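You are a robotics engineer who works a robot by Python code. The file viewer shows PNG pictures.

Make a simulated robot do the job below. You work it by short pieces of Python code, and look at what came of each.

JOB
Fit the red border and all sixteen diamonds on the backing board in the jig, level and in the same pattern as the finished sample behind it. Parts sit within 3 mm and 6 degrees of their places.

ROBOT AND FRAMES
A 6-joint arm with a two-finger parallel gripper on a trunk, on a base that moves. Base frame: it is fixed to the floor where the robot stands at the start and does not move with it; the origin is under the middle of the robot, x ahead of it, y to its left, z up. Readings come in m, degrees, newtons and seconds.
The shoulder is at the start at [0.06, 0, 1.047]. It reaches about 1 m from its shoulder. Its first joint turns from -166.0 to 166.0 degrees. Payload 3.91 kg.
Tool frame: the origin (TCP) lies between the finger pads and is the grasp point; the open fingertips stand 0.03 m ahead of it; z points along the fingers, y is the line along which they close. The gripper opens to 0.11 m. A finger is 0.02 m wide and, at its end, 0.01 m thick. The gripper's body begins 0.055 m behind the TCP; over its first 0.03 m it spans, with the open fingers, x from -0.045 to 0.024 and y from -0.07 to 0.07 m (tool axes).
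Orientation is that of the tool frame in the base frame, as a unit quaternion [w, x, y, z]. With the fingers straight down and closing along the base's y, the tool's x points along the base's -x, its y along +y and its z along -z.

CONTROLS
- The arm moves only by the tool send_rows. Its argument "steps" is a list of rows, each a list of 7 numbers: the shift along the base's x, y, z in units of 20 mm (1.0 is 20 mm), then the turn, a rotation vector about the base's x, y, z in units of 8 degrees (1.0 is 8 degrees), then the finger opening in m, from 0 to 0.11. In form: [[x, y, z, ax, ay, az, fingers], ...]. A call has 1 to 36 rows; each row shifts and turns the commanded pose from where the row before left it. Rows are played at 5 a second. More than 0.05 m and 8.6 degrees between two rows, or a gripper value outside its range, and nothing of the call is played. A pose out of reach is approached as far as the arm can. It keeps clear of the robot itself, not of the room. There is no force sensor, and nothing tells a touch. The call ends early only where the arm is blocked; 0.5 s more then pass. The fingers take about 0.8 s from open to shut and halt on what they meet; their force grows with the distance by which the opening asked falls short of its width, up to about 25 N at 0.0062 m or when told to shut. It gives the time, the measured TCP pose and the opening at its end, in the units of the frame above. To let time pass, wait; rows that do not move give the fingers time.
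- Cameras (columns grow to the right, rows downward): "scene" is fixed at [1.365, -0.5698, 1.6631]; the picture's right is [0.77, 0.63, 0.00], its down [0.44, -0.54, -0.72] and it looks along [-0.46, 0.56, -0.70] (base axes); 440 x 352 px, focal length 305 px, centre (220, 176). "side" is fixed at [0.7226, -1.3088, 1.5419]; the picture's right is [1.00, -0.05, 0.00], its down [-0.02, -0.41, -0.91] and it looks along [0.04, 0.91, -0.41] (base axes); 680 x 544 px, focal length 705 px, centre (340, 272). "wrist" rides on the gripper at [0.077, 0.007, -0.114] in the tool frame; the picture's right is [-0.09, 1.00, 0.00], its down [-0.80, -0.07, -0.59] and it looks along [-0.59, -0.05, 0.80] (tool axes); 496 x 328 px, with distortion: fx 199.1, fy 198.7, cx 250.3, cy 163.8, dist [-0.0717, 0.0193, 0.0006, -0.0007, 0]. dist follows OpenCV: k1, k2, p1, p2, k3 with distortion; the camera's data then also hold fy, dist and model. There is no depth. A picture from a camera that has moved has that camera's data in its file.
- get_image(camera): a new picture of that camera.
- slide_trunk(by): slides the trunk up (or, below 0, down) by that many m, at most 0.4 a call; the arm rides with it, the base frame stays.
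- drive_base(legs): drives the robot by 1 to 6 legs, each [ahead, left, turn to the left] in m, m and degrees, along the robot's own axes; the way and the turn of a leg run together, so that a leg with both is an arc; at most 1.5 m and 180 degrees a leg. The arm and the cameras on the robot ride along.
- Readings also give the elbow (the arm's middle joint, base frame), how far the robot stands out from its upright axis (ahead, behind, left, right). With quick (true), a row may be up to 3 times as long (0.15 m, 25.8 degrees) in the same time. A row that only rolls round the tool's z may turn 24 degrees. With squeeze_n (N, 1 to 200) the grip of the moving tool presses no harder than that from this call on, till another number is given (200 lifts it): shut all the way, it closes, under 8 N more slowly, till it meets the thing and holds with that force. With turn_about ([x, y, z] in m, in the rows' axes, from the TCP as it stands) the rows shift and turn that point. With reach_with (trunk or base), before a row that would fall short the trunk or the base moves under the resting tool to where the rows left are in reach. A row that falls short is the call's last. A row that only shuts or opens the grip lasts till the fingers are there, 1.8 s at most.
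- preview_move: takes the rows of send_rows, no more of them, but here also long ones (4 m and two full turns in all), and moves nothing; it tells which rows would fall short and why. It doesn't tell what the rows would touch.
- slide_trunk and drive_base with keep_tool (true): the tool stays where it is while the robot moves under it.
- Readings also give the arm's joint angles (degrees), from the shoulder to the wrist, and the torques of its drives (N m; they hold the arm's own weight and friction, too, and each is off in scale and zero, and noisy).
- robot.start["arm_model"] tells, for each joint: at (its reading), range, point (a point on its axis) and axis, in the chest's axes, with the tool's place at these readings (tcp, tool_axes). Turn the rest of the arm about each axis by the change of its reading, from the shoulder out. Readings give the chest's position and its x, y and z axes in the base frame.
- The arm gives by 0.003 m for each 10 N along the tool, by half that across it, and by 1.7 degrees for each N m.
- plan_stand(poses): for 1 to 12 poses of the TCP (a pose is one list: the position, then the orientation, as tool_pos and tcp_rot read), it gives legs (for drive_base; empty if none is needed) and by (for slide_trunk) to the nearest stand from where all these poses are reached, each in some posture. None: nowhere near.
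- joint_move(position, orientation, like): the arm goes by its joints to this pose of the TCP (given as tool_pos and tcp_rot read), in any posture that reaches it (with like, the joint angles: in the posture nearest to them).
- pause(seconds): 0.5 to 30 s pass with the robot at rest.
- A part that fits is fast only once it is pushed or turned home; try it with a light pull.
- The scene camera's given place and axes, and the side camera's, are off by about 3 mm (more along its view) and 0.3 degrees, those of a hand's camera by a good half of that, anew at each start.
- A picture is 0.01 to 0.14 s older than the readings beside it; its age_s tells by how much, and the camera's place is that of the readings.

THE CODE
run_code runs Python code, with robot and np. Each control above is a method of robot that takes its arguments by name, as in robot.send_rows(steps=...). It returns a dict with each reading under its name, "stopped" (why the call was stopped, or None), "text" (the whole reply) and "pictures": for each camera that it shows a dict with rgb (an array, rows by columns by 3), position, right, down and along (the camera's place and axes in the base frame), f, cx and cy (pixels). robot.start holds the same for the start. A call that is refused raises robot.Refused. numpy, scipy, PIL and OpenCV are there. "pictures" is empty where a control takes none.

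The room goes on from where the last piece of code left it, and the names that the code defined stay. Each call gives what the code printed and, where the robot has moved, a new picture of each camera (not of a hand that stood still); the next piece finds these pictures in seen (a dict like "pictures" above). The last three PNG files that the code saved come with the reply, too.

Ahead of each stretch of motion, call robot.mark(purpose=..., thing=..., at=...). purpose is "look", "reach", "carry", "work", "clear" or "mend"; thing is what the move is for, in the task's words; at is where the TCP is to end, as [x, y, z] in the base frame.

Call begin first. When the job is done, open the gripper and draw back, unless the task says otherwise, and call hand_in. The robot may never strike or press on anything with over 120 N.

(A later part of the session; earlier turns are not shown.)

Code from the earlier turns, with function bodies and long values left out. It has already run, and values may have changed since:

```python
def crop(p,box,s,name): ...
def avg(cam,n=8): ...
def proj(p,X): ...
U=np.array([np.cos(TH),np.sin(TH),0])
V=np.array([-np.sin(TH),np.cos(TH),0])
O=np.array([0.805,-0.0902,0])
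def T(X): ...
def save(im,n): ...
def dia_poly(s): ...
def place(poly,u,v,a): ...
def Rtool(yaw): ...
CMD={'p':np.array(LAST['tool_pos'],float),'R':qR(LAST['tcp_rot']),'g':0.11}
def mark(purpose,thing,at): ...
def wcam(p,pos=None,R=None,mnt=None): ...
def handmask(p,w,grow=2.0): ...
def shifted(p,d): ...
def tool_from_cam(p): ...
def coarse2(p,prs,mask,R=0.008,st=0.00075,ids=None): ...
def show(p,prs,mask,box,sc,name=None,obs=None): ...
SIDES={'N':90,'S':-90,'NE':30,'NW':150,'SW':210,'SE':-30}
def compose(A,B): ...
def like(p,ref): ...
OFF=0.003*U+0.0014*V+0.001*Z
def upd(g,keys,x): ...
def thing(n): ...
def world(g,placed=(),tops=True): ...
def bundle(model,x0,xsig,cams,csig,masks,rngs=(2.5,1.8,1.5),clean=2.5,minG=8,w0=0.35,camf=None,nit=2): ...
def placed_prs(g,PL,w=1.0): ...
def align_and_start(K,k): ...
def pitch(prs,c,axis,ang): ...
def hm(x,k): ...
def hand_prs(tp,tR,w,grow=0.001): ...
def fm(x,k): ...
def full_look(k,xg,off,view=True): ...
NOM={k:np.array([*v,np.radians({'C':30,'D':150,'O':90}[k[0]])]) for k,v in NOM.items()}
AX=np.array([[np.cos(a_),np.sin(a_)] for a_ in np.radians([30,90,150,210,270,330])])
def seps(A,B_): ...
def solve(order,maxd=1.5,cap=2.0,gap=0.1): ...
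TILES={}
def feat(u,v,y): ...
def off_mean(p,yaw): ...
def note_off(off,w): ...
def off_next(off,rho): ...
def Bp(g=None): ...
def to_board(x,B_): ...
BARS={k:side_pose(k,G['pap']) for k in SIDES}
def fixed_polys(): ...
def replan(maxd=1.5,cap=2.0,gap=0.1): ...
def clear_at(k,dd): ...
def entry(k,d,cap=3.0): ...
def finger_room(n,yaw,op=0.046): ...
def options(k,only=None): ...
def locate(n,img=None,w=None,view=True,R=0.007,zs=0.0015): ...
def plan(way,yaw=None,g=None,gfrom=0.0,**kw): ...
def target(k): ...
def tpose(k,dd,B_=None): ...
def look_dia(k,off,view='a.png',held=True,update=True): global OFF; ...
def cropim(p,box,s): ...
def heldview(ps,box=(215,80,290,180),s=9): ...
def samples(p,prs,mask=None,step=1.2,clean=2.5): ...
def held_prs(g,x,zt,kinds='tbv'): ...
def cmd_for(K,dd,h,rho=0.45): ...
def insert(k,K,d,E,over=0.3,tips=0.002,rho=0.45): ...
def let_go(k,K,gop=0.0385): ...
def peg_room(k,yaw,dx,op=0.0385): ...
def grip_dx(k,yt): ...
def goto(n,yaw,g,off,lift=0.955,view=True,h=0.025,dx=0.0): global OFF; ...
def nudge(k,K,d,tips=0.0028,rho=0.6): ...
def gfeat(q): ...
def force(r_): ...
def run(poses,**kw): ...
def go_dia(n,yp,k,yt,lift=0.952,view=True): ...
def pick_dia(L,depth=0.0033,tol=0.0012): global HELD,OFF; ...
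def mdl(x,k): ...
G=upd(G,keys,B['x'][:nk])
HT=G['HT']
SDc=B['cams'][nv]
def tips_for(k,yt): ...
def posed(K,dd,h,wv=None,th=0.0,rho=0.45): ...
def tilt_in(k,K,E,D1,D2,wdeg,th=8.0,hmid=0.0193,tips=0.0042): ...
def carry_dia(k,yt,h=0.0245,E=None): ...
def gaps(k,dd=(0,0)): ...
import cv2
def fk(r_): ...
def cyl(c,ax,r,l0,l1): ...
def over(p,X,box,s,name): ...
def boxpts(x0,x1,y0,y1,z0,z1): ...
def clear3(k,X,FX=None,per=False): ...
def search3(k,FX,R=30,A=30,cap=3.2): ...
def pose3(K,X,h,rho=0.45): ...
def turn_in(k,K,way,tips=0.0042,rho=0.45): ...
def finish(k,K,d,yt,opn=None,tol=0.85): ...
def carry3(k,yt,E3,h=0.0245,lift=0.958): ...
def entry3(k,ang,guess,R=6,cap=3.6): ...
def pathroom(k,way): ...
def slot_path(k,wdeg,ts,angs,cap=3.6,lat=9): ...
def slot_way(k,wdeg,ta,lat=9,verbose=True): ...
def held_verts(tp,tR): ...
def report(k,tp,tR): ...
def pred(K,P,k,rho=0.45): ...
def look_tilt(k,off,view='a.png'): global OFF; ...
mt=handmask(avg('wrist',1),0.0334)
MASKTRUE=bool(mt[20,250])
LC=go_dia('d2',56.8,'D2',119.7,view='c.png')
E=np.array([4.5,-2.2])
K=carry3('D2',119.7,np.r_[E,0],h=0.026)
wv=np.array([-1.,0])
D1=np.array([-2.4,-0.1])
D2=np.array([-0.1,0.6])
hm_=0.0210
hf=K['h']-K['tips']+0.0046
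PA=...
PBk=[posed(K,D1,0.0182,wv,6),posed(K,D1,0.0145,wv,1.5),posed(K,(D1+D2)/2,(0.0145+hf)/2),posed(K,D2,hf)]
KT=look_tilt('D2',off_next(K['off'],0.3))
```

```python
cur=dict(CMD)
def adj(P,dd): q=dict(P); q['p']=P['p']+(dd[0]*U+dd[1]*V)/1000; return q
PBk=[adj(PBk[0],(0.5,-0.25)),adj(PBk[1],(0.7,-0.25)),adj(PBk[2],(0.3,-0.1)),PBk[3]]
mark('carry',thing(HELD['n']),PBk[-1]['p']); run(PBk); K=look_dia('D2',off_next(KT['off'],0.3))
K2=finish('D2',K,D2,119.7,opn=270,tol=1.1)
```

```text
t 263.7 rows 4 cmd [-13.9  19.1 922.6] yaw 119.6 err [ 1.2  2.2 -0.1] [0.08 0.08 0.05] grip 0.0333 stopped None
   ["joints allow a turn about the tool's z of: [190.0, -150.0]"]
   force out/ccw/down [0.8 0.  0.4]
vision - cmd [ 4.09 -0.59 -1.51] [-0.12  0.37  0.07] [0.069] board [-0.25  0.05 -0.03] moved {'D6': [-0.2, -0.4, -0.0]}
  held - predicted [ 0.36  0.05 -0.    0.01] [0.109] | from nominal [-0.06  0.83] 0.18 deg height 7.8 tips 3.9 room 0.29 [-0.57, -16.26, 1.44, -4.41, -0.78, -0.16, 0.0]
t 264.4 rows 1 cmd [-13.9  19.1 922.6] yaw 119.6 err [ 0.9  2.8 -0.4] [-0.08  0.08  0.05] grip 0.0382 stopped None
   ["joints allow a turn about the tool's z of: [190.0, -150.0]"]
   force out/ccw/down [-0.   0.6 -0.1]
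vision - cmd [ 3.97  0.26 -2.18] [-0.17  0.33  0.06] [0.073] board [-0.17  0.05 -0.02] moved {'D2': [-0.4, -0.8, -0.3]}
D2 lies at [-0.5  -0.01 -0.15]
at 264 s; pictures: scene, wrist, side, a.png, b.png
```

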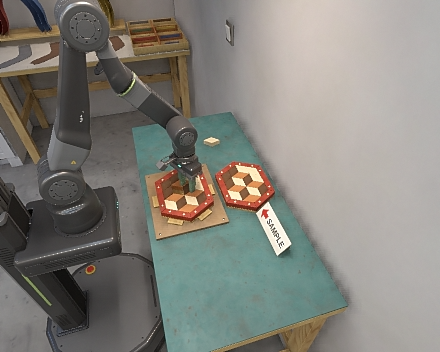

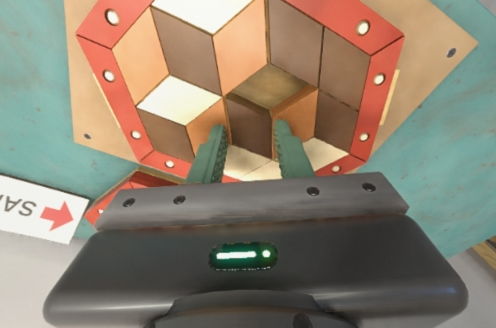

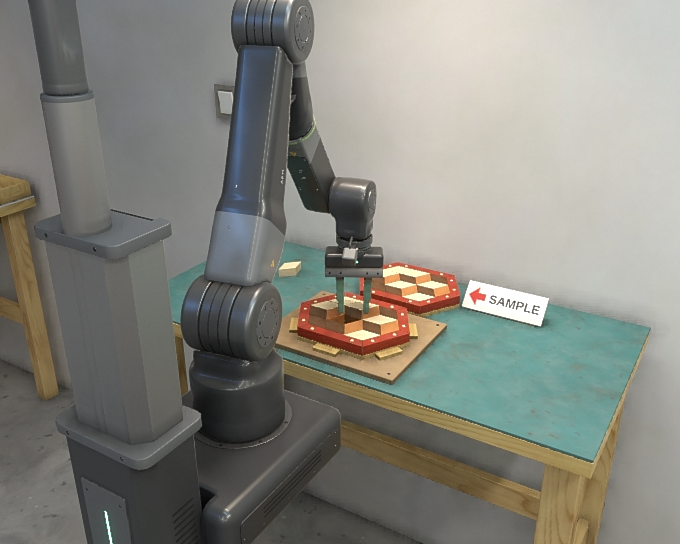

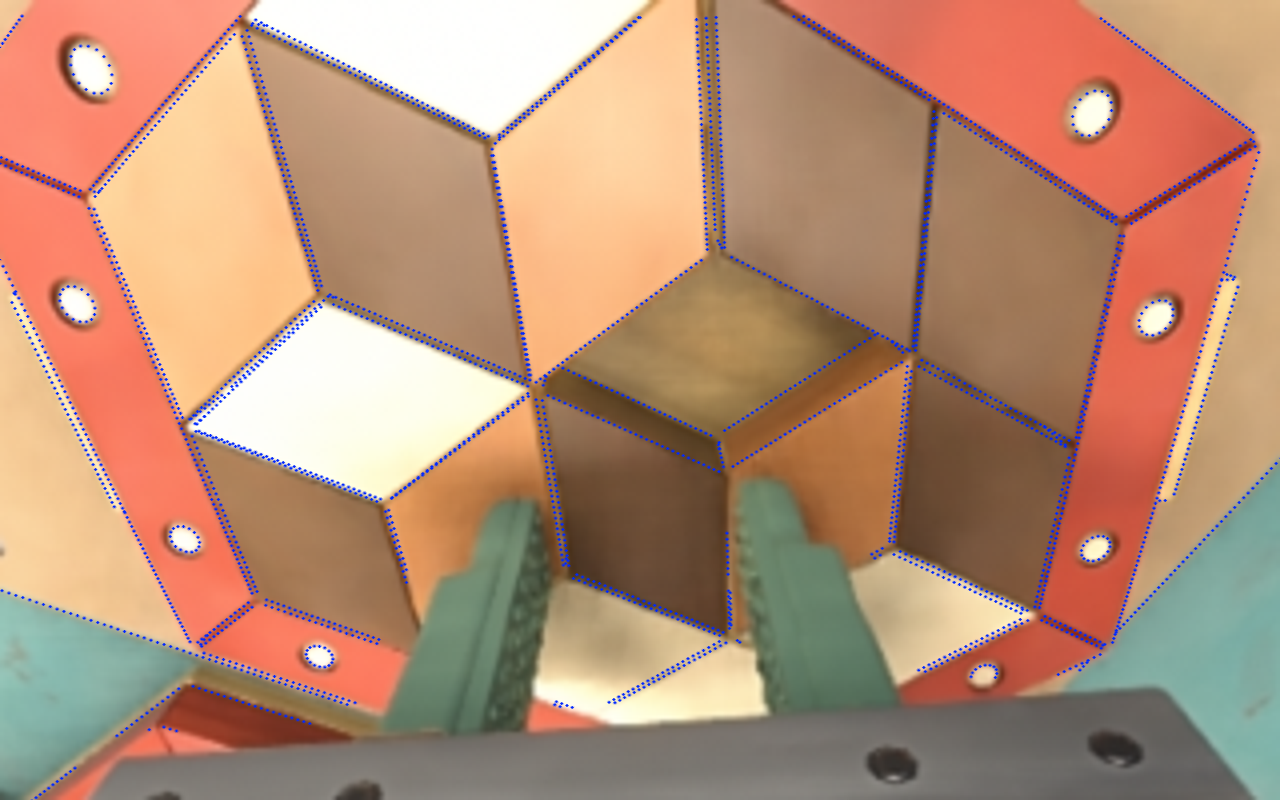

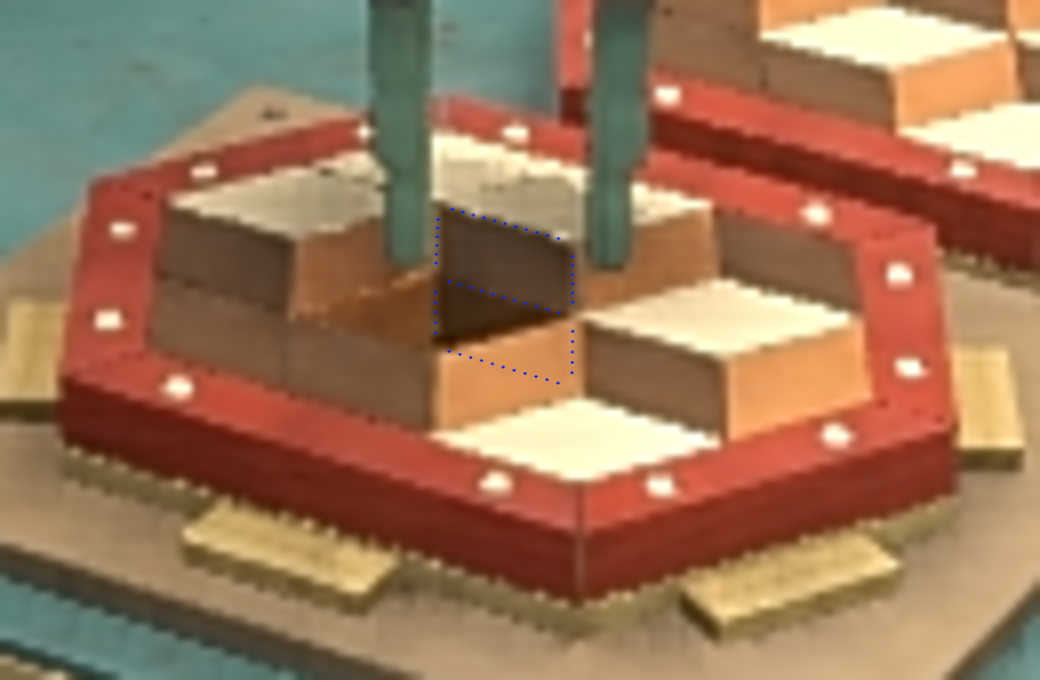

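```python
print(gaps('C5')); print({k:((v-NOM[k])*[1000,1000,57.3]).round(2) for k,v in TILES.items()})
print(options('C5'))
LC=go_dia('c2',105.6,'C5',59.7,view='c.png')
print(LC['x'],LC['F']['rms'])
```

```text
{'D5': (210, 1.76), 'D4': (150, 1.78), 'D6': (270, 1.18), 'O2': (150, 0.33), 'C4': (30, 1.07), 'D3': (330, 1.9), 'O1': (30, 1.05), 'O4': (330, 1.22), 'D2': (90, 0.69)}
{'C1': array([-0.65,  0.23, -0.54]), 'C3': array([ 0.33,  0.78, -0.1 ]), 'D5': array([-0.68, -0.16,  0.16]), 'D4': array([-0.51,  0.34, -0.05]), 'D6': array([-0.67, -0.42,  0.09]), 'O2': array([ 0.19, -0.49, -0.24]), 'O3': array([0.25, 0.3 , 0.46]), 'C2': array([-0.1 ,  0.36, -0.11]), 'D1': array([-0.12,  0.02, -0.3 ]), 'C6': array([ 0.01, -0.29, -0.52]), 'C4': array([-0.61,  0.07,  0.58]), 'D3': array([ 0.56, -0.49,  0.19]), 'O1': array([-0.02, -0.13, -0.07]), 'O4': array([1.03, 0.73, 0.18]), 'D2': array([-0.5 , -0.01, -0.15])}
[(146, 'c2', np.float64(105.6), np.float64(59.7), 1000000000000.0), (162, 'c2', np.float64(45.6), np.float64(-0.3), 1000000000000.0), (226, 'c2', np.float64(45.6), np.float64(179.7), 1000000000000.0)]
t 267.6 rows 11 cmd [-282.6  182.   919.2] yaw 105.6 err [1.7 2.3 0.3] [-0.13  0.19  0.07] grip 0.0464 stopped None
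   ["joints allow a turn about the tool's z of: [150.0, -190.0]"]
   force out/ccw/down [ 0.1 -0.3 -0.2]
c2 vision - cmd [ 4.37 -0.8  -1.97] [-0.31 -0.11  0.41] [0.109] part moved [-0.49 -0.41 -1.3 ] n 367 sdz 0.51
[-0.27802953  0.18064532  1.29637814] [0.109]
at 268 s; pictures: scene, wrist, side, c.png
```

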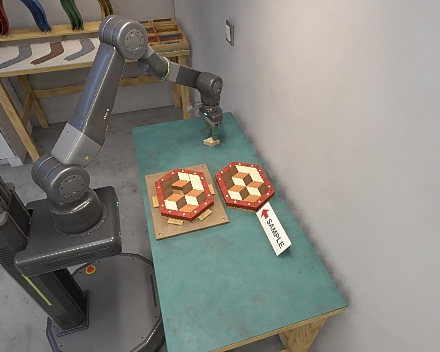

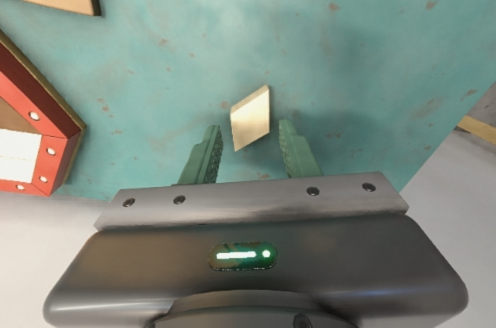

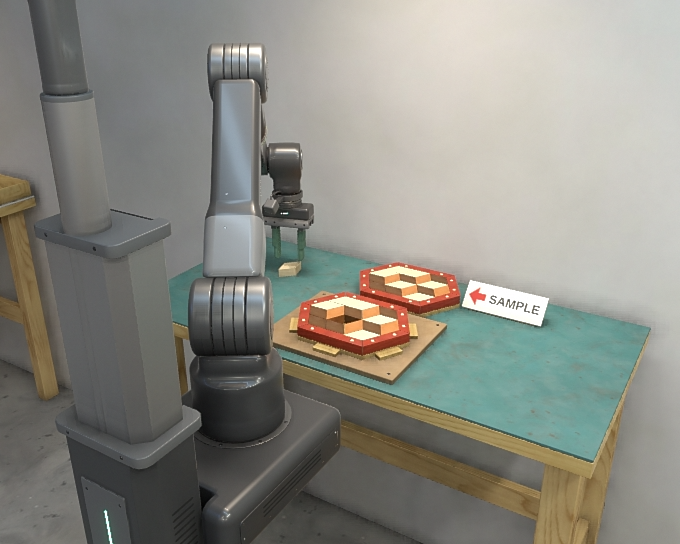

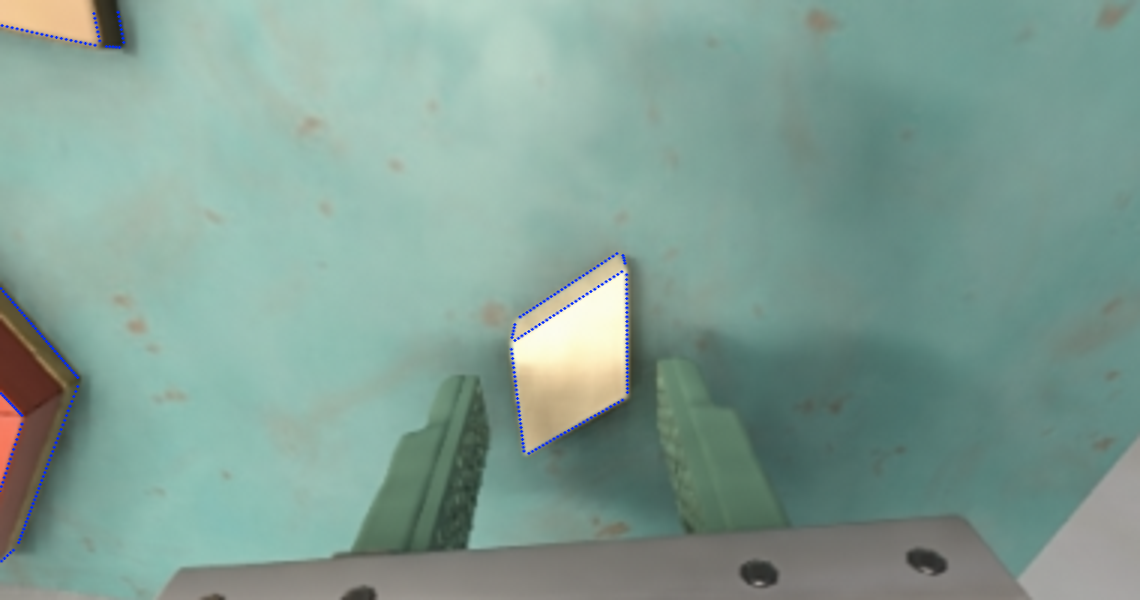

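```python
pick_dia(LC,depth=0.0038); E=np.array([4.7,2.2]); K=carry3('C5',59.7,np.r_[E,0],h=0.0275); print(gaps('C5'))
wv=np.array([-0.866,-0.5]); 
for nm,P_ in [('entry',posed(K,E,0.0224,wv,11)),('home',posed(K,[-2.2,-1.4],0.0224,wv,11))]: print(nm); pred(K,P_,'C5')
```

```text
t 268.8 rows 4 cmd [-282.8  181.5  894.3] yaw 103.9 err [ 2.   0.5 -0. ] [-0.48  0.08 -0.01] grip 0.0464 stopped None
   ["joints allow a turn about the tool's z of: [150.0, -190.0]"]
   force out/ccw/down [-0.6  1.  -1.3]
c2 vision - cmd [ 4.83 -1.84 -2.39] [-0.4  -0.21  0.39] [0.119] part moved [-0.15 -0.38  0.17] n 362 sdz 0.39
depth was 0.005262758048586558
t 269.8 rows 2 cmd [-282.8  181.5  895.4] yaw 103.9 err [ 2.   1.2 -0.7] [0.09 0.07 0.15] grip 0.0333 stopped None
   ["joints allow a turn about the tool's z of: [150.0, -190.0]"]
   force out/ccw/down [-0.2 -0.5  0.6]
c2 vision - cmd [ 4.56 -1.34 -2.29] [-0.23 -0.13  0.25] [0.134] part moved [-0.23 -0.62  0.17] n 309 sdz 0.44
held top centre in tool [ 0.05  0.14 25.86] angle -29.67 depth 4.1
t 273.3 rows 12 cmd [-10.6 -14.  940.3] yaw 59.4 err [1.3 4.3 0.5] [ 0.11  0.03 -0.03] grip 0.0333 stopped None
   ["joints allow a turn about the tool's z of: [130.0, -210.0]"]
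   force out/ccw/down [-0.2  0.6  0.8]
vision - cmd [4.61 1.02 0.21] [0.09 0.2  0.15] [0.082] board [-0.27  0.06  0.06] moved {}
  held - predicted [ 0.04  0.08 -0.32 -0.09] [0.132] | from nominal [3.86 3.99] -0.23 deg height 27.4 tips 23.4 room -3.30 [-0.79, -13.84, 1.46, -4.22, -0.55, 0.06, -0.08]
room now [-3.25]
{'D5': (210, 1.76), 'D4': (150, 1.78), 'D6': (270, 1.09), 'O2': (150, 0.33), 'C4': (30, 1.07), 'D3': (330, 1.9), 'O1': (30, 1.05), 'O4': (330, 1.26), 'D2': (90, 0.69)}
entry
  centre [4.62 2.11] h 22.5
   corner [33.3 18.8] h 29.0 {'C4': -1.3, 'D3': 2.3, 'O1': 2.5, 'O4': 2.8, 'D2': 4.5}
   corner [-5.2 19. ] h 22.5 {'D2': -1.4}
   corner [-24.1 -14.6] h 16.0 {'D6': 3.4, 'O2': 3.7}
   corner [ 14.5 -14.8] h 22.5 {'O4': -1.7}
home
  centre [-2.28 -1.5 ] h 22.5
   corner [26.4 15.2] h 29.0 {'C4': 4.4, 'O1': 4.4, 'O4': 2.9, 'D2': 2.4}
   corner [-12.1  15.4] h 22.5 {'O2': -0.9, 'D2': 2.7}
   corner [-31.  -18.2] h 16.0 {'D5': -0.3, 'D4': 1.6, 'D6': 1.0, 'O2': 1.5}
   corner [  7.6 -18.4] h 22.5 {'D6': -0.4, 'O4': 4.3}
at 273 s; pictures: scene, wrist, side, b.png, a.png
```

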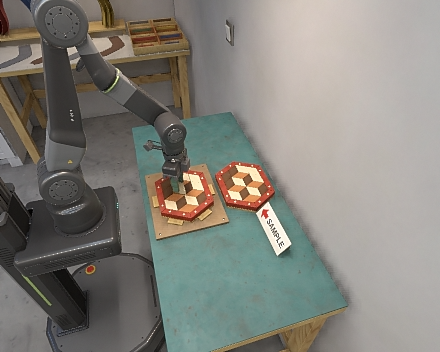

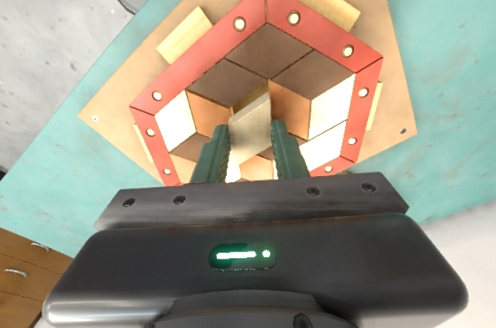

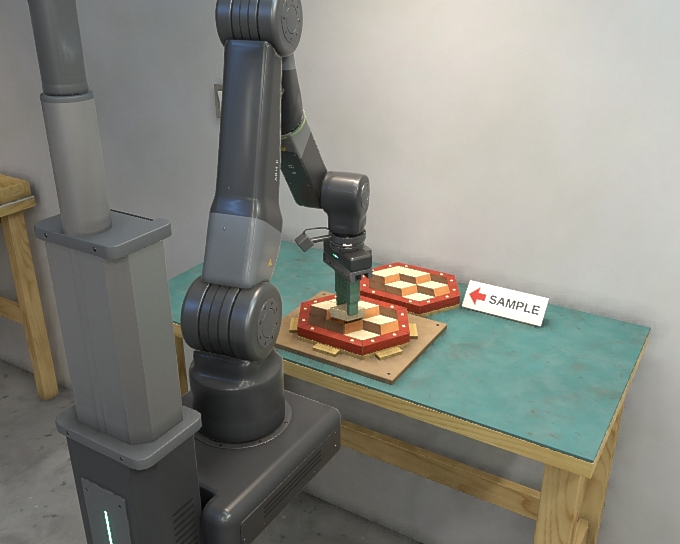

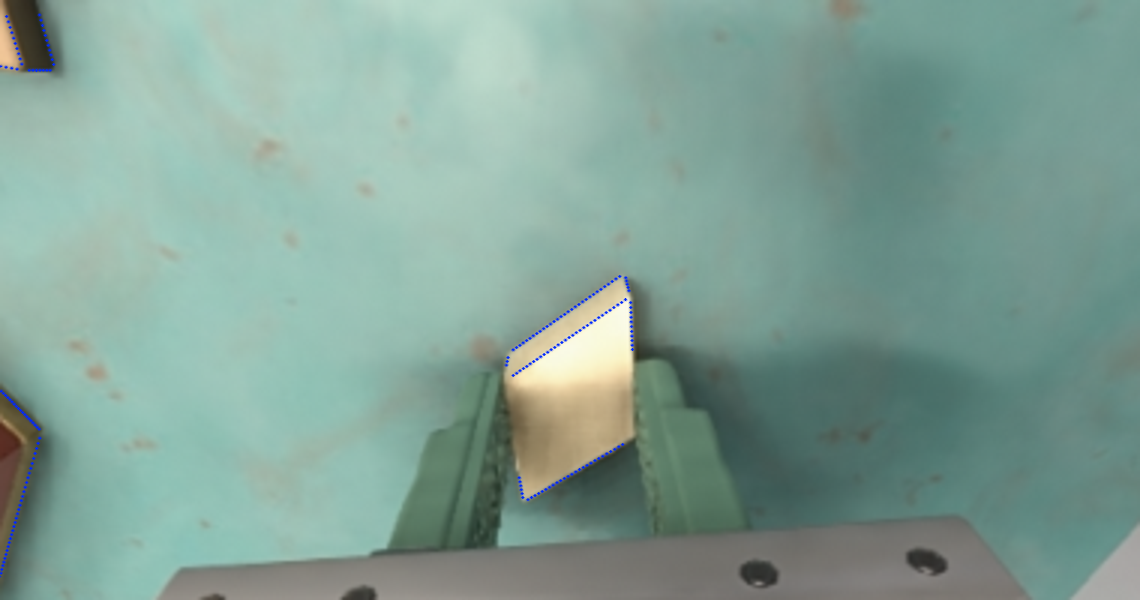

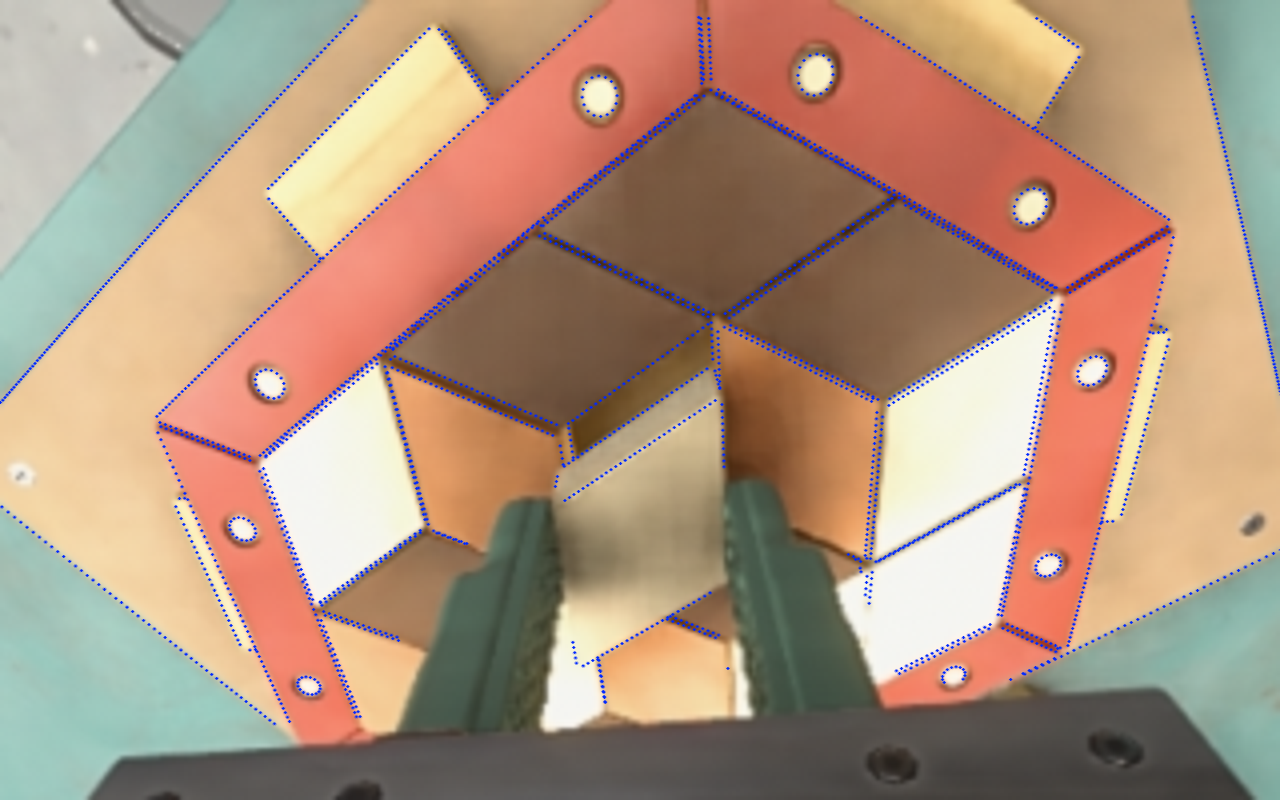

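```python
K0=K; D1=np.array([-2.0,-1.35]); D2=np.array([0.1,-0.25]); hm_=0.0223; hf=K['h']-K['tips']+0.0046
PA=[posed(K,E,0.0268,wv,5.5),posed(K,E,0.0258,wv,11),posed(K,E,hm_,wv,11),posed(K,(E+D1)/2,hm_,wv,11),posed(K,D1,hm_,wv,11)]
PBk=[posed(K,D1,0.0195,wv,7.5),posed(K,D1,0.0165,wv,3.5),posed(K,D1,0.0135,wv,0.5),posed(K,(D1+D2)/2,(0.0135+hf)/2),posed(K,D2,hf)]
mark('carry',thing(HELD['n']),PBk[-1]['p']); run(PA); KT=look_tilt('C5',off_next(K['off'],0.3))
```

```text
t 274.6 rows 5 cmd [-24.5 -22.7 934.4] yaw 59.7 err [-0.3  1.7  0.6] [ 0.12 -0.13 -0.34] grip 0.0333 stopped None
   ["joints allow a turn about the tool's z of: [100.0, -240.0]"]
   force out/ccw/down [0.1 2.7 0.7]
vision - cmd [ 3.91 -0.46 -0.41] [0.094] moved {}
  centre [-3.46 -1.92] h 21.8
   corner [25.3 14.7] h 28.2 {'O4': 3.6, 'D2': 2.9}
   corner [-13.3  15. ] h 21.8 {'O2': -1.7, 'D2': 3.9}
   corner [-32.2 -18.6] h 15.4 {'D5': -0.7, 'D4': 1.9, 'D6': 2.3, 'O2': 2.7}
   corner [  6.3 -18.8] h 21.7 {'D6': -0.8}
at 275 s; pictures: scene, wrist, side, a.png
```

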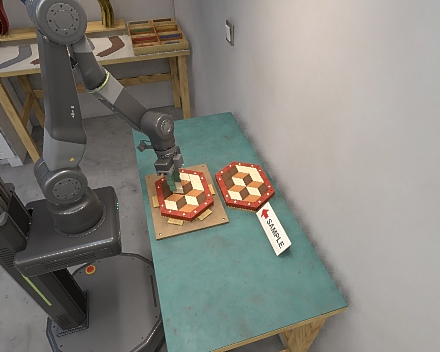

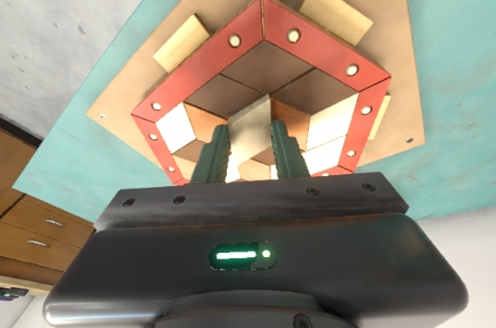

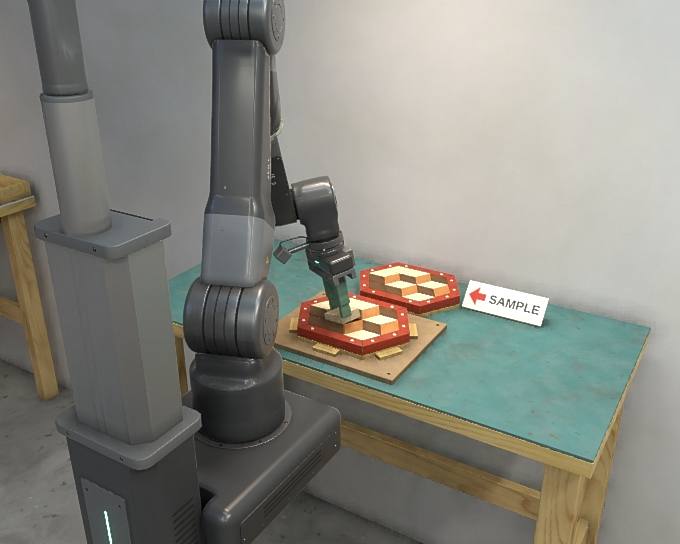

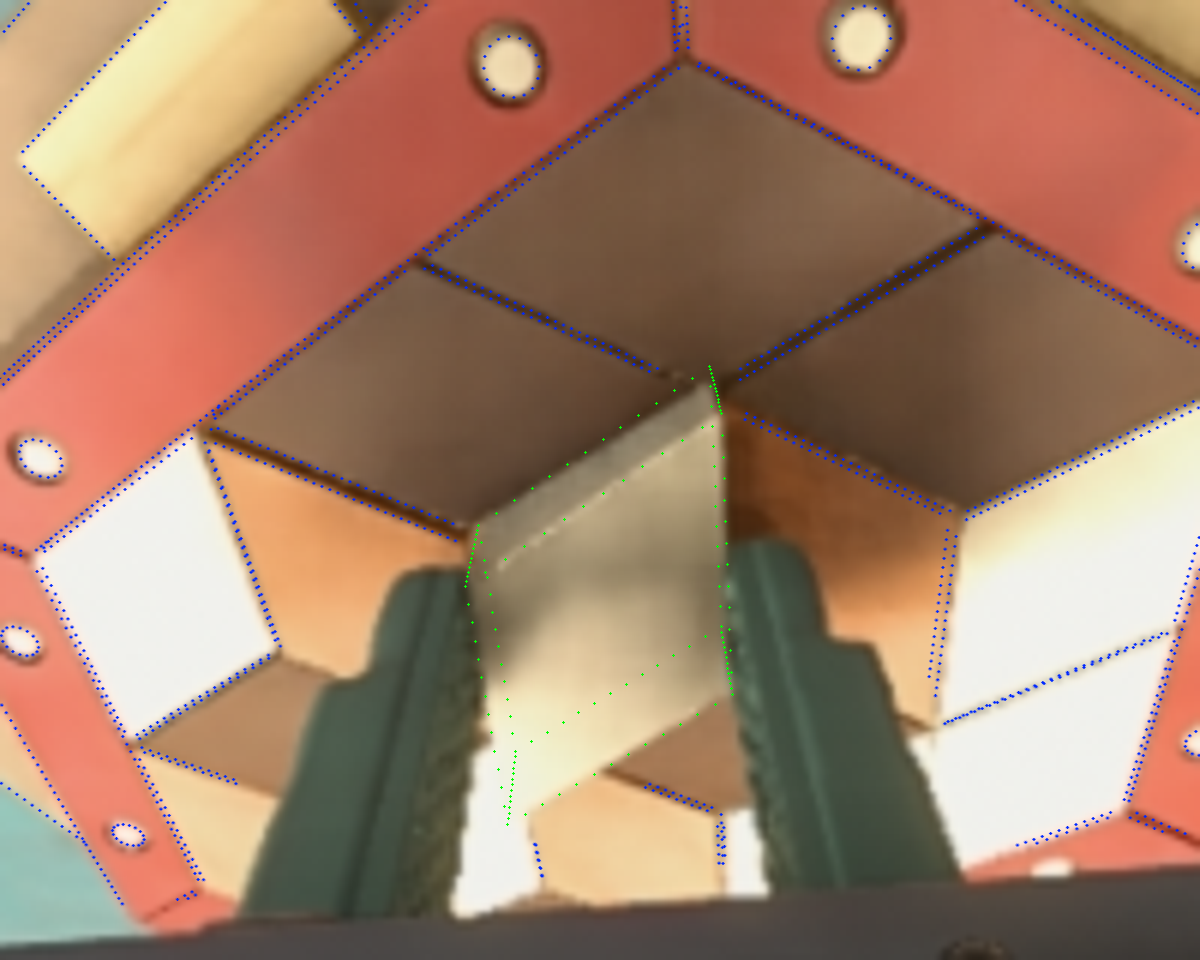

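```python
PBk=[adj(PBk[0],(0.6,0.3)),adj(PBk[1],(0.9,0.45)),adj(PBk[2],(0.9,0.45)),adj(PBk[3],(0.6,0.3)),adj(PBk[4],(0.2,0.1))]
mark('carry',thing(HELD['n']),PBk[-1]['p']); run(PBk); K=look_dia('C5',off_next(KT['off'],0.3))
K2=finish('C5',K,D2,59.7,tol=1.5)
```

```text
t 275.8 rows 5 cmd [-14.7 -17.2 921.6] yaw 59.7 err [-0.3  1.5  1.4] [-0.25  0.06 -0.36] grip 0.0333 stopped None
   ["joints allow a turn about the tool's z of: [130.0, -210.0]"]
   force out/ccw/down [0.2 1.  0.3]
vision - cmd [3.64 0.07 0.28] [-0.18  0.19 -0.18] [0.098] board [-0.24  0.02  0.03] moved {}
  held - predicted [ 0.07 -0.   -0.12  0.03] [0.087] | from nominal [-1.1  -0.35] -0.13 deg height 8.8 tips 4.7 room -0.44 [-0.9, -14.88, 1.36, -3.3, -0.58, -0.03, -0.02]
t 276.8 rows 1 cmd [-14.7 -17.2 921.6] yaw 59.7 err [0.3 3.3 0.3] [-0.25  0.06 -0.36] grip 0.0384 stopped None
   ["joints allow a turn about the tool's z of: [130.0, -210.0]"]
   force out/ccw/down [-0.2 -0.1 -0.3]
vision - cmd [ 4.42  0.26 -0.07] [-0.19  0.15 -0.18] [0.089] board [-0.14  0.02  0.01] moved {'C5': [0.7, -0.4, -0.2]}
C5 lies at [-0.35 -0.78 -0.28]
at 277 s; pictures: scene, wrist, side, a.png, b.png
```

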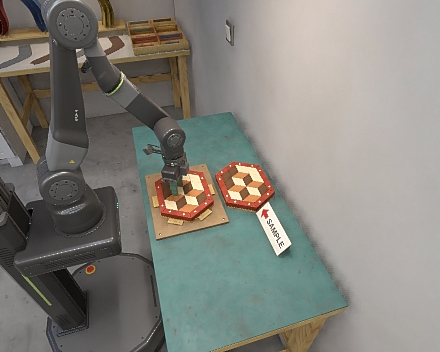

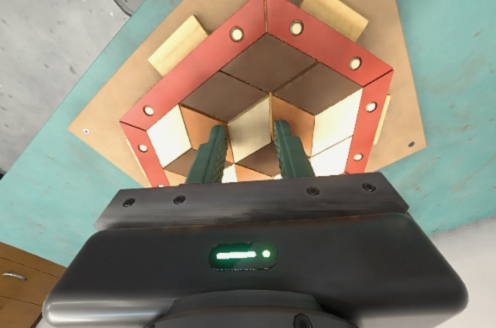

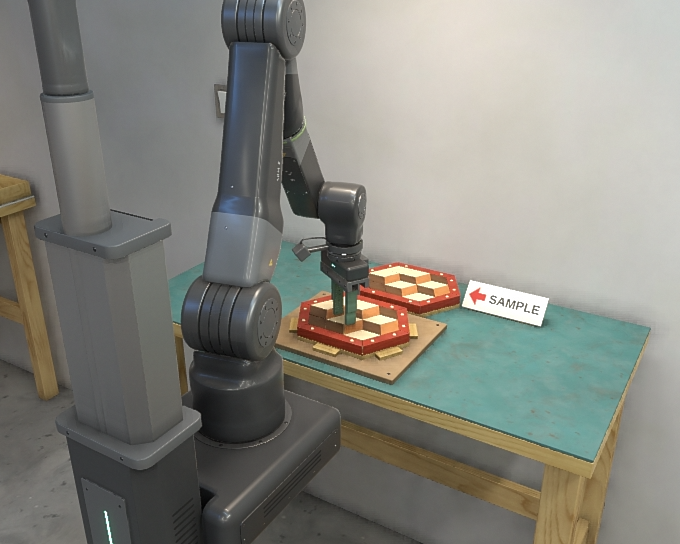

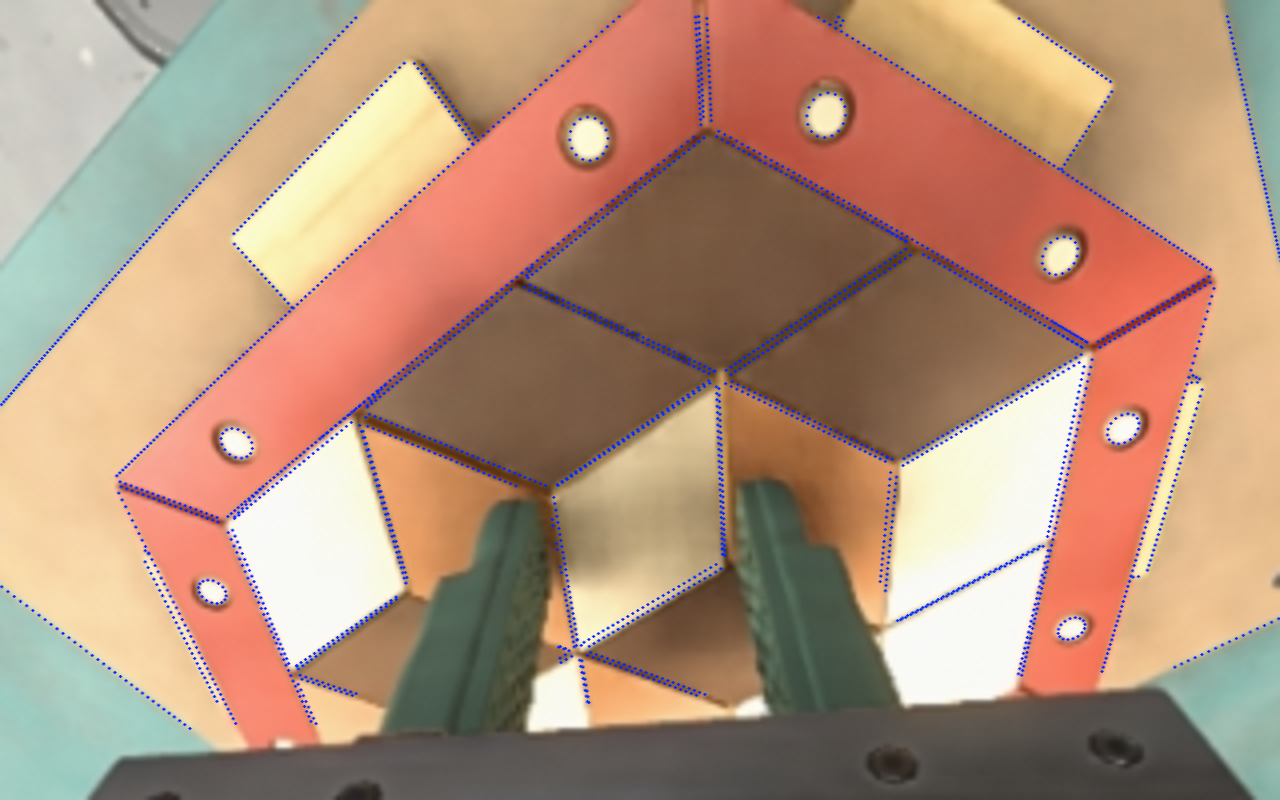

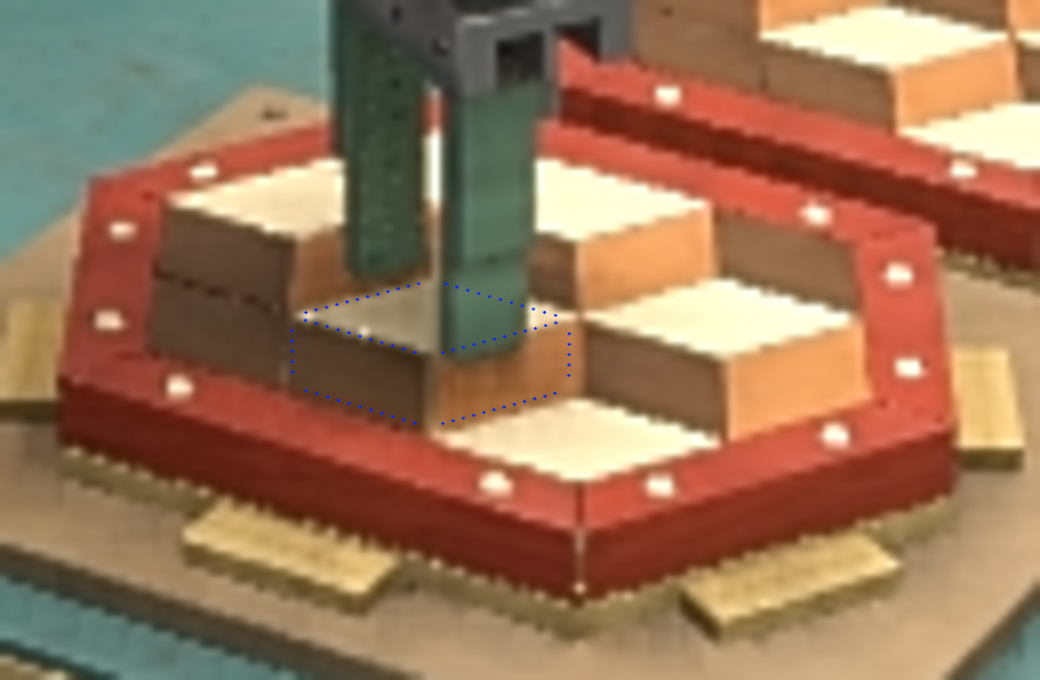

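```python
goal=CMD['p']+[0,0,0.17]; mark('clear','finished board',goal)
run(plan([goal],g=0.10,gfrom=0.3))
H=avg('wrist',10); sdF=like(avg('side',10),SDc); scF=avg('scene',10)
crop(H,(130,0,380,190),5,'a.png'); crop(sdF,(280,250,480,370),7,'b.png'); crop(scF,(140,150,290,240),9,'c.png')
```

```text
t 278.5 rows 6 cmd [ -14.7  -17.2 1091.6] yaw 59.7 err [1.7 3.7 0.7] [-0.14  0.09 -0.25] grip 0.1001 stopped None
   ["joints allow a turn about the tool's z of: [130.0, -210.0]"]
   force out/ccw/down [-0.9  1.   0.3]
at 278 s; pictures: scene, wrist, side, a.png, b.png, c.png
```

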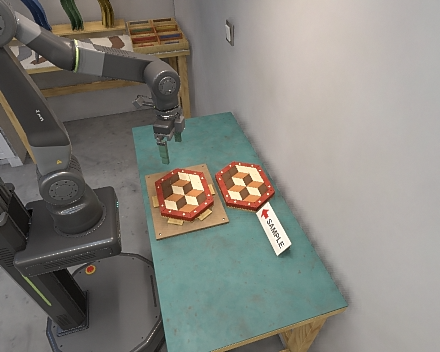

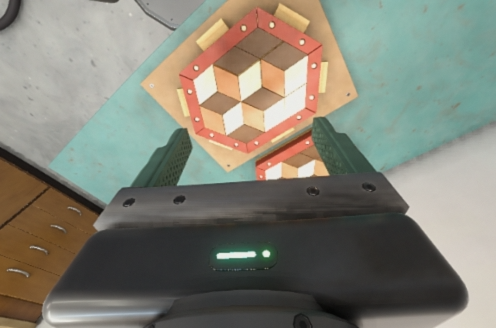

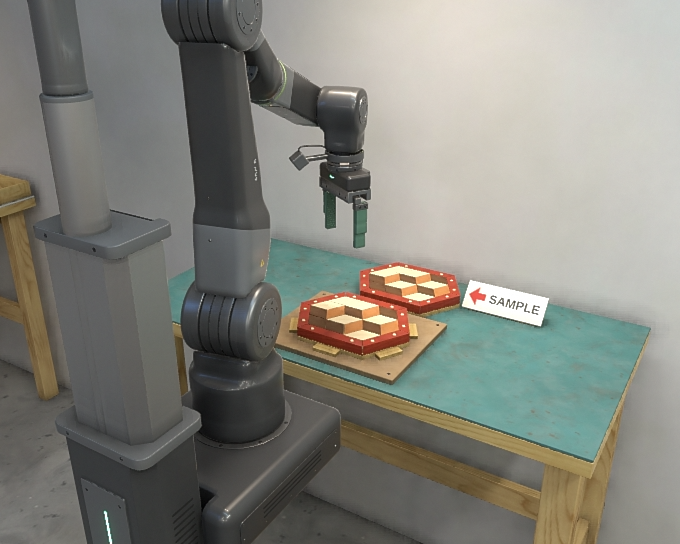

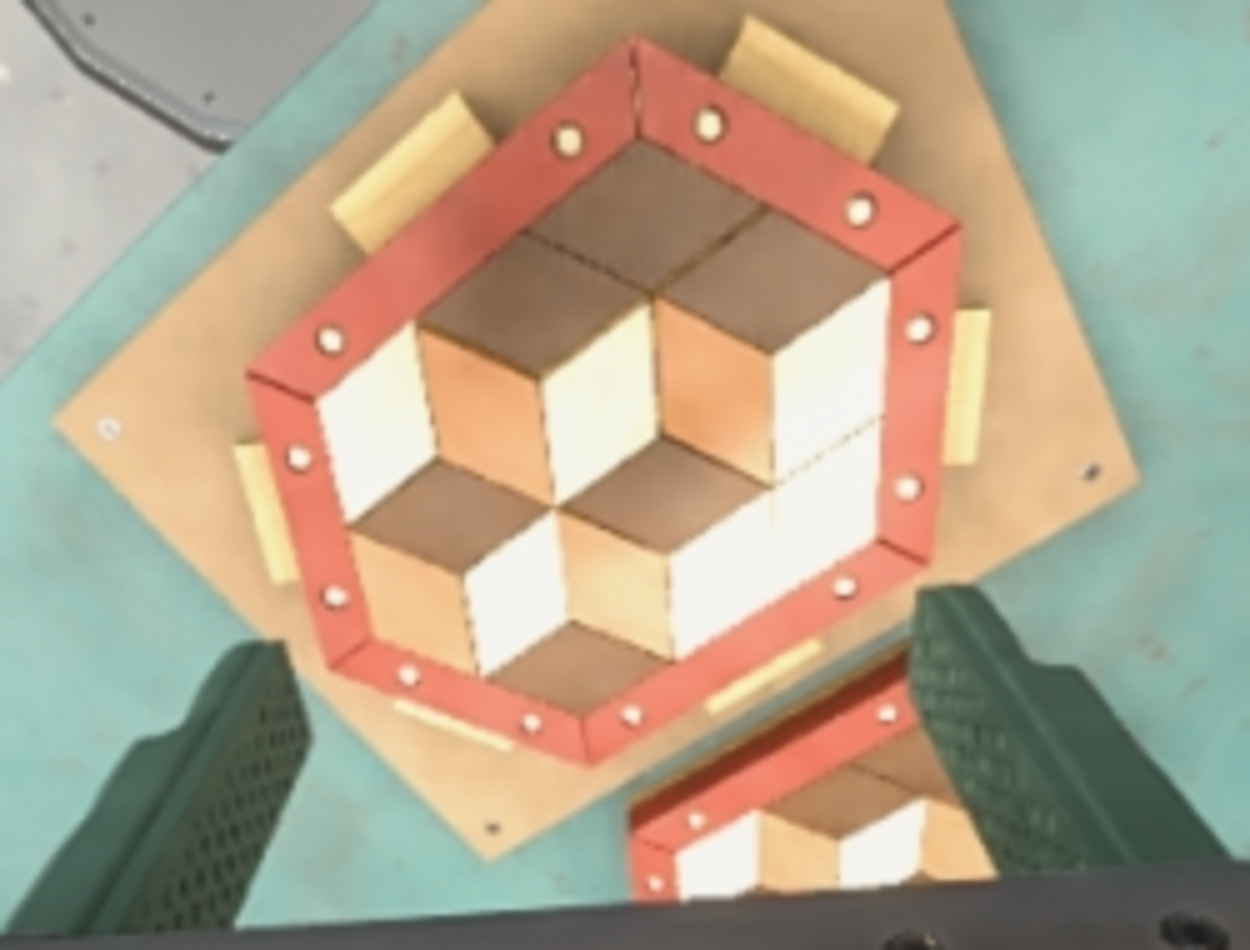

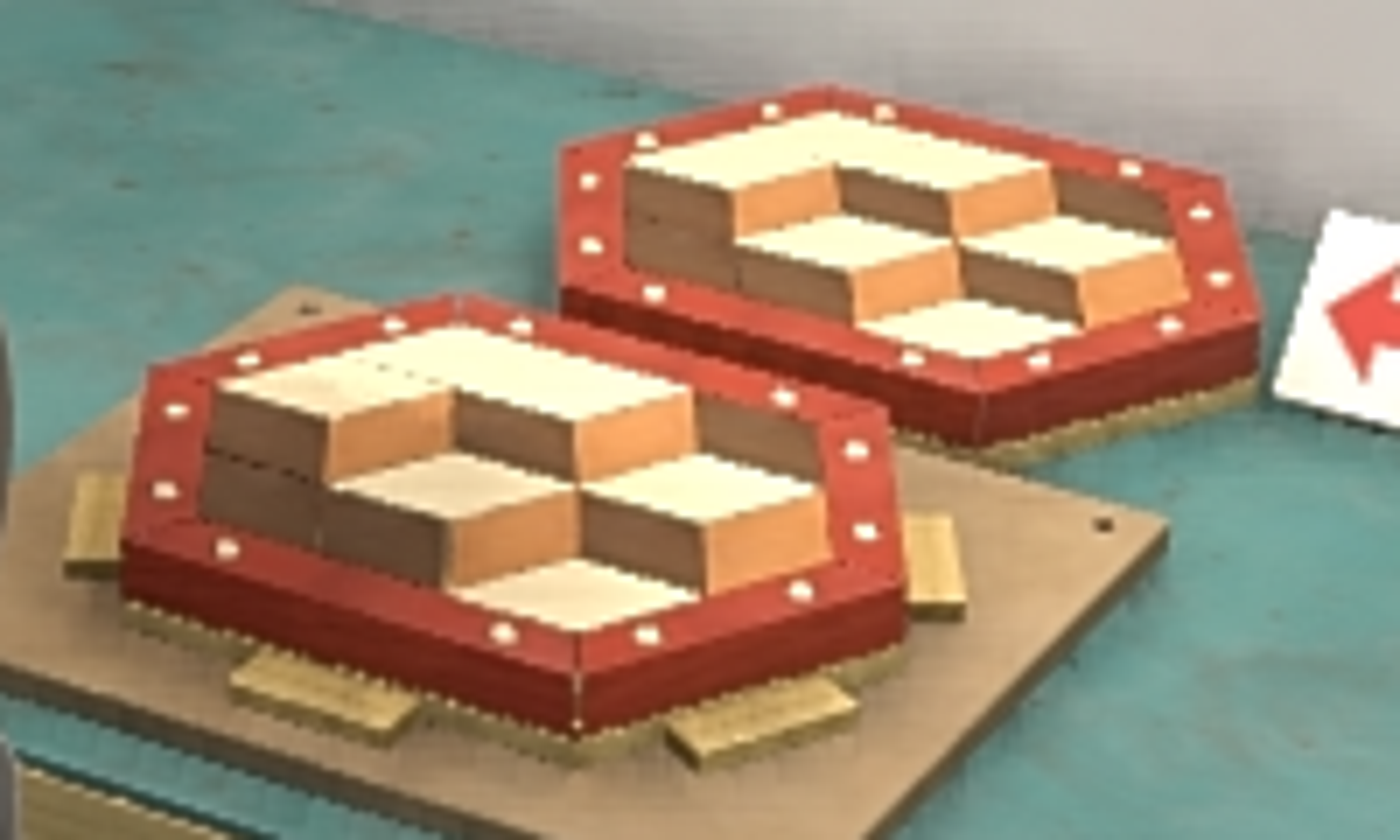

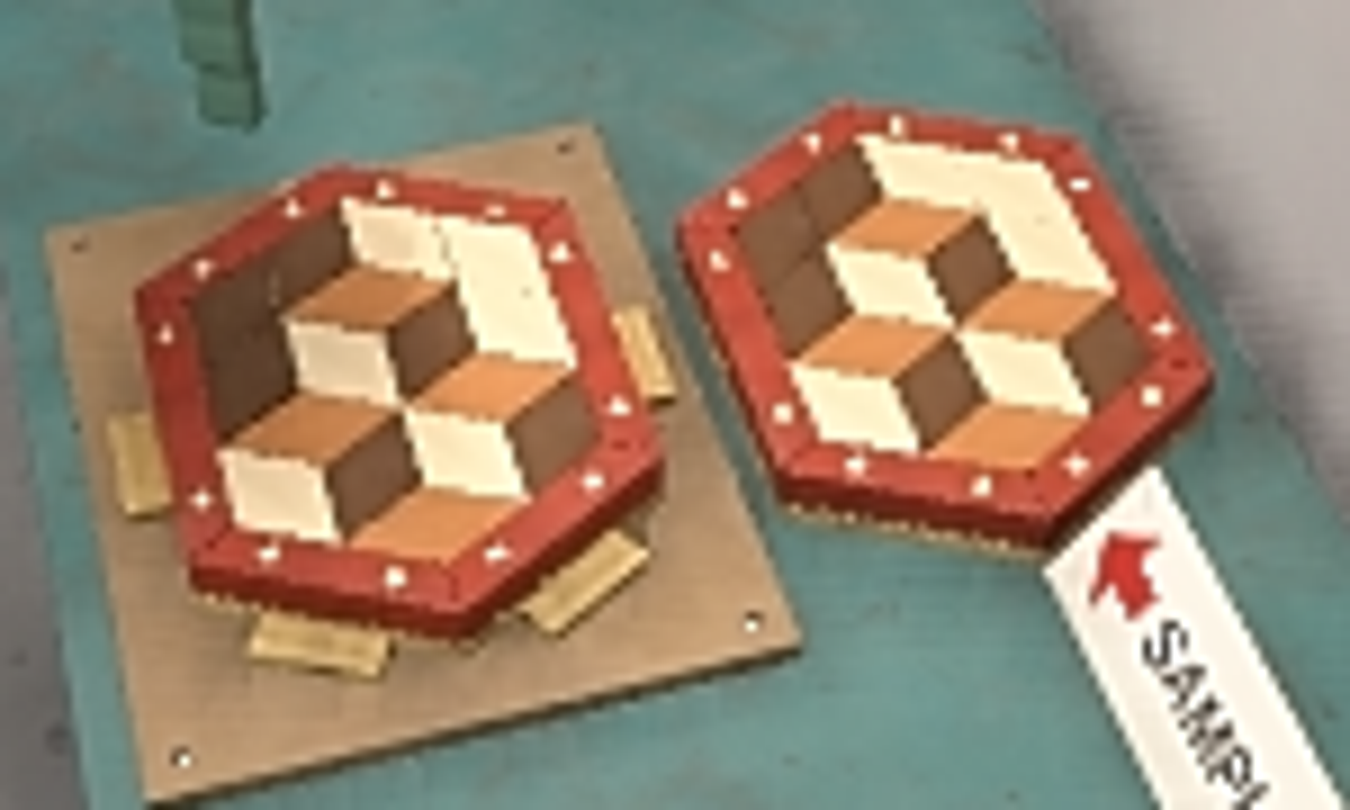

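```python
m0=handmask(H,CMD['g']); g0=wcam(H,CMD['p']+off_mean(CMD['p'],CMD['yaw']))
ALL={**BARS,**TILES}; ks=list(ALL)
def mdlF(x,kk=0):
    g=upd(G,['bu','bv','ba'],x[:3]); return world(g,SIDES)+placed_prs(g,{q:compose(x[:3],x[3+3*i:6+3*i]) for i,q in enumerate(ks)},0.9)
x0=np.r_[Bp(),np.concatenate([ALL[q] for q in ks])]; g0=shifted(g0,-coarse2(g0,mdlF(x0),m0,R=0.006))
sg=[.0003,.0003,.003]+sum([[.0004,.0004,.006] if q in SIDES else [.0012,.0012,.03] for q in ks],[])
RF=bundle(mdlF,x0,sg,[g0],[(0.003,0.6)],[m0],clean=0.3,rngs=(2,1.5,1.3)); pF=RF['cams'][0]; BF=RF['x'][:3]
print(RF['rms'],'board',(BF*[1000,1000,57.3]).round(2))
for i,q in enumerate(ks):
    x=RF['x'][3+3*i:6+3*i]
    if q in NOM: print(q,'now',((x-NOM[q])*[1000,1000,57.3]).round(1),'close-up',((ALL[q]-NOM[q])*[1000,1000,57.3]).round(1))
    else: print(q,(x*[1000,1000,57.3]).round(1))
def topview(p,cx_,z,name=None,res=0.0003,ang=0):
    gu,gv=np.meshgrid(np.arange(-0.135,0.135,res),np.arange(0.105,-0.105,-res)); xy=place(np.c_[gu.ravel(),gv.ravel()],cx_[0],cx_[1],cx_[2])
    X=O+xy[:,:1]*U+xy[:,1:]*V; X[:,2]=z; q=proj(p,X)-0.5
    im=cv2.remap(p['f32'],q[:,0].reshape(gu.shape).astype(np.float32),q[:,1].reshape(gu.shape).astype(np.float32),cv2.INTER_CUBIC).clip(0,255).astype(np.uint8)
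    for k in NOM:
        Pn=place(dia_poly(0.04),*NOM[k])
        for a_,b_ in zip(Pn,np.roll(Pn,-1,0)):
            for s in np.linspace(0,1,10): w_=a_*(1-s)+b_*s; cv2.circle(im,(int(round((w_[0]+0.135)/res)),int(round((0.105-w_[1])/res))),1,(0,60,255),-1)
    if name: save(im,name)
    return im
zt=G['zb']+HT
_=topview(pF,BF,zt,'a.png'); _=topview(sdF,BF,zt,'b.png'); _=topview(scF,BF,zt,'c.png')
```

```text
[0.133] board [-0.12  0.49 -0.23]
N [  0.3  80.3 180. ]
S [  0.1 -80.3  -0. ]
NE [ 89.3  39.9 120. ]
NW [-89.4  40.3 240. ]
SW [-89.7 -40.3 300.1]
SE [ 89.1 -39.9  60.1]
C1 now [-0.4  1.4 -0.1] close-up [-0.7  0.2 -0.5]
C3 now [-1.4  0.2  0.2] close-up [ 0.3  0.8 -0.1]
D5 now [-1.1 -1.3 -0.3] close-up [-0.7 -0.2  0.2]
D4 now [-0.3  1.1  0.4] close-up [-0.5  0.3 -0.1]
D6 now [0.9 1.4 0.5] close-up [-0.5 -0.3  0.1]
O2 now [ 0.  -1.5  0.1] close-up [ 0.2 -0.5 -0.2]
O3 now [0.6 0.9 1.1] close-up [0.2 0.3 0.5]
C2 now [-0.4  0.9  0.7] close-up [-0.1  0.4 -0.1]
D1 now [ 0.7  0.5 -0.2] close-up [-0.1  0.  -0.3]
C6 now [ 0.7 -0.4  0.5] close-up [ 0.  -0.3 -0.5]
C4 now [0.2 0.7 0.8] close-up [-0.6  0.1  0.6]
D3 now [0.4 1.  1.1] close-up [ 0.6 -0.5  0.2]
O1 now [0.7 0.4 0.7] close-up [-0.  -0.1 -0.1]
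O4 now [ 1.5 -0.2  0.8] close-up [ 0.9  0.8 -0. ]
D2 now [-2.   0.6 -1. ] close-up [-0.5 -0.  -0.2]
C5 now [0.4 0.7 0.2] close-up [-0.4 -0.8 -0.3]
at 278 s; pictures: a.png, b.png, c.png
```

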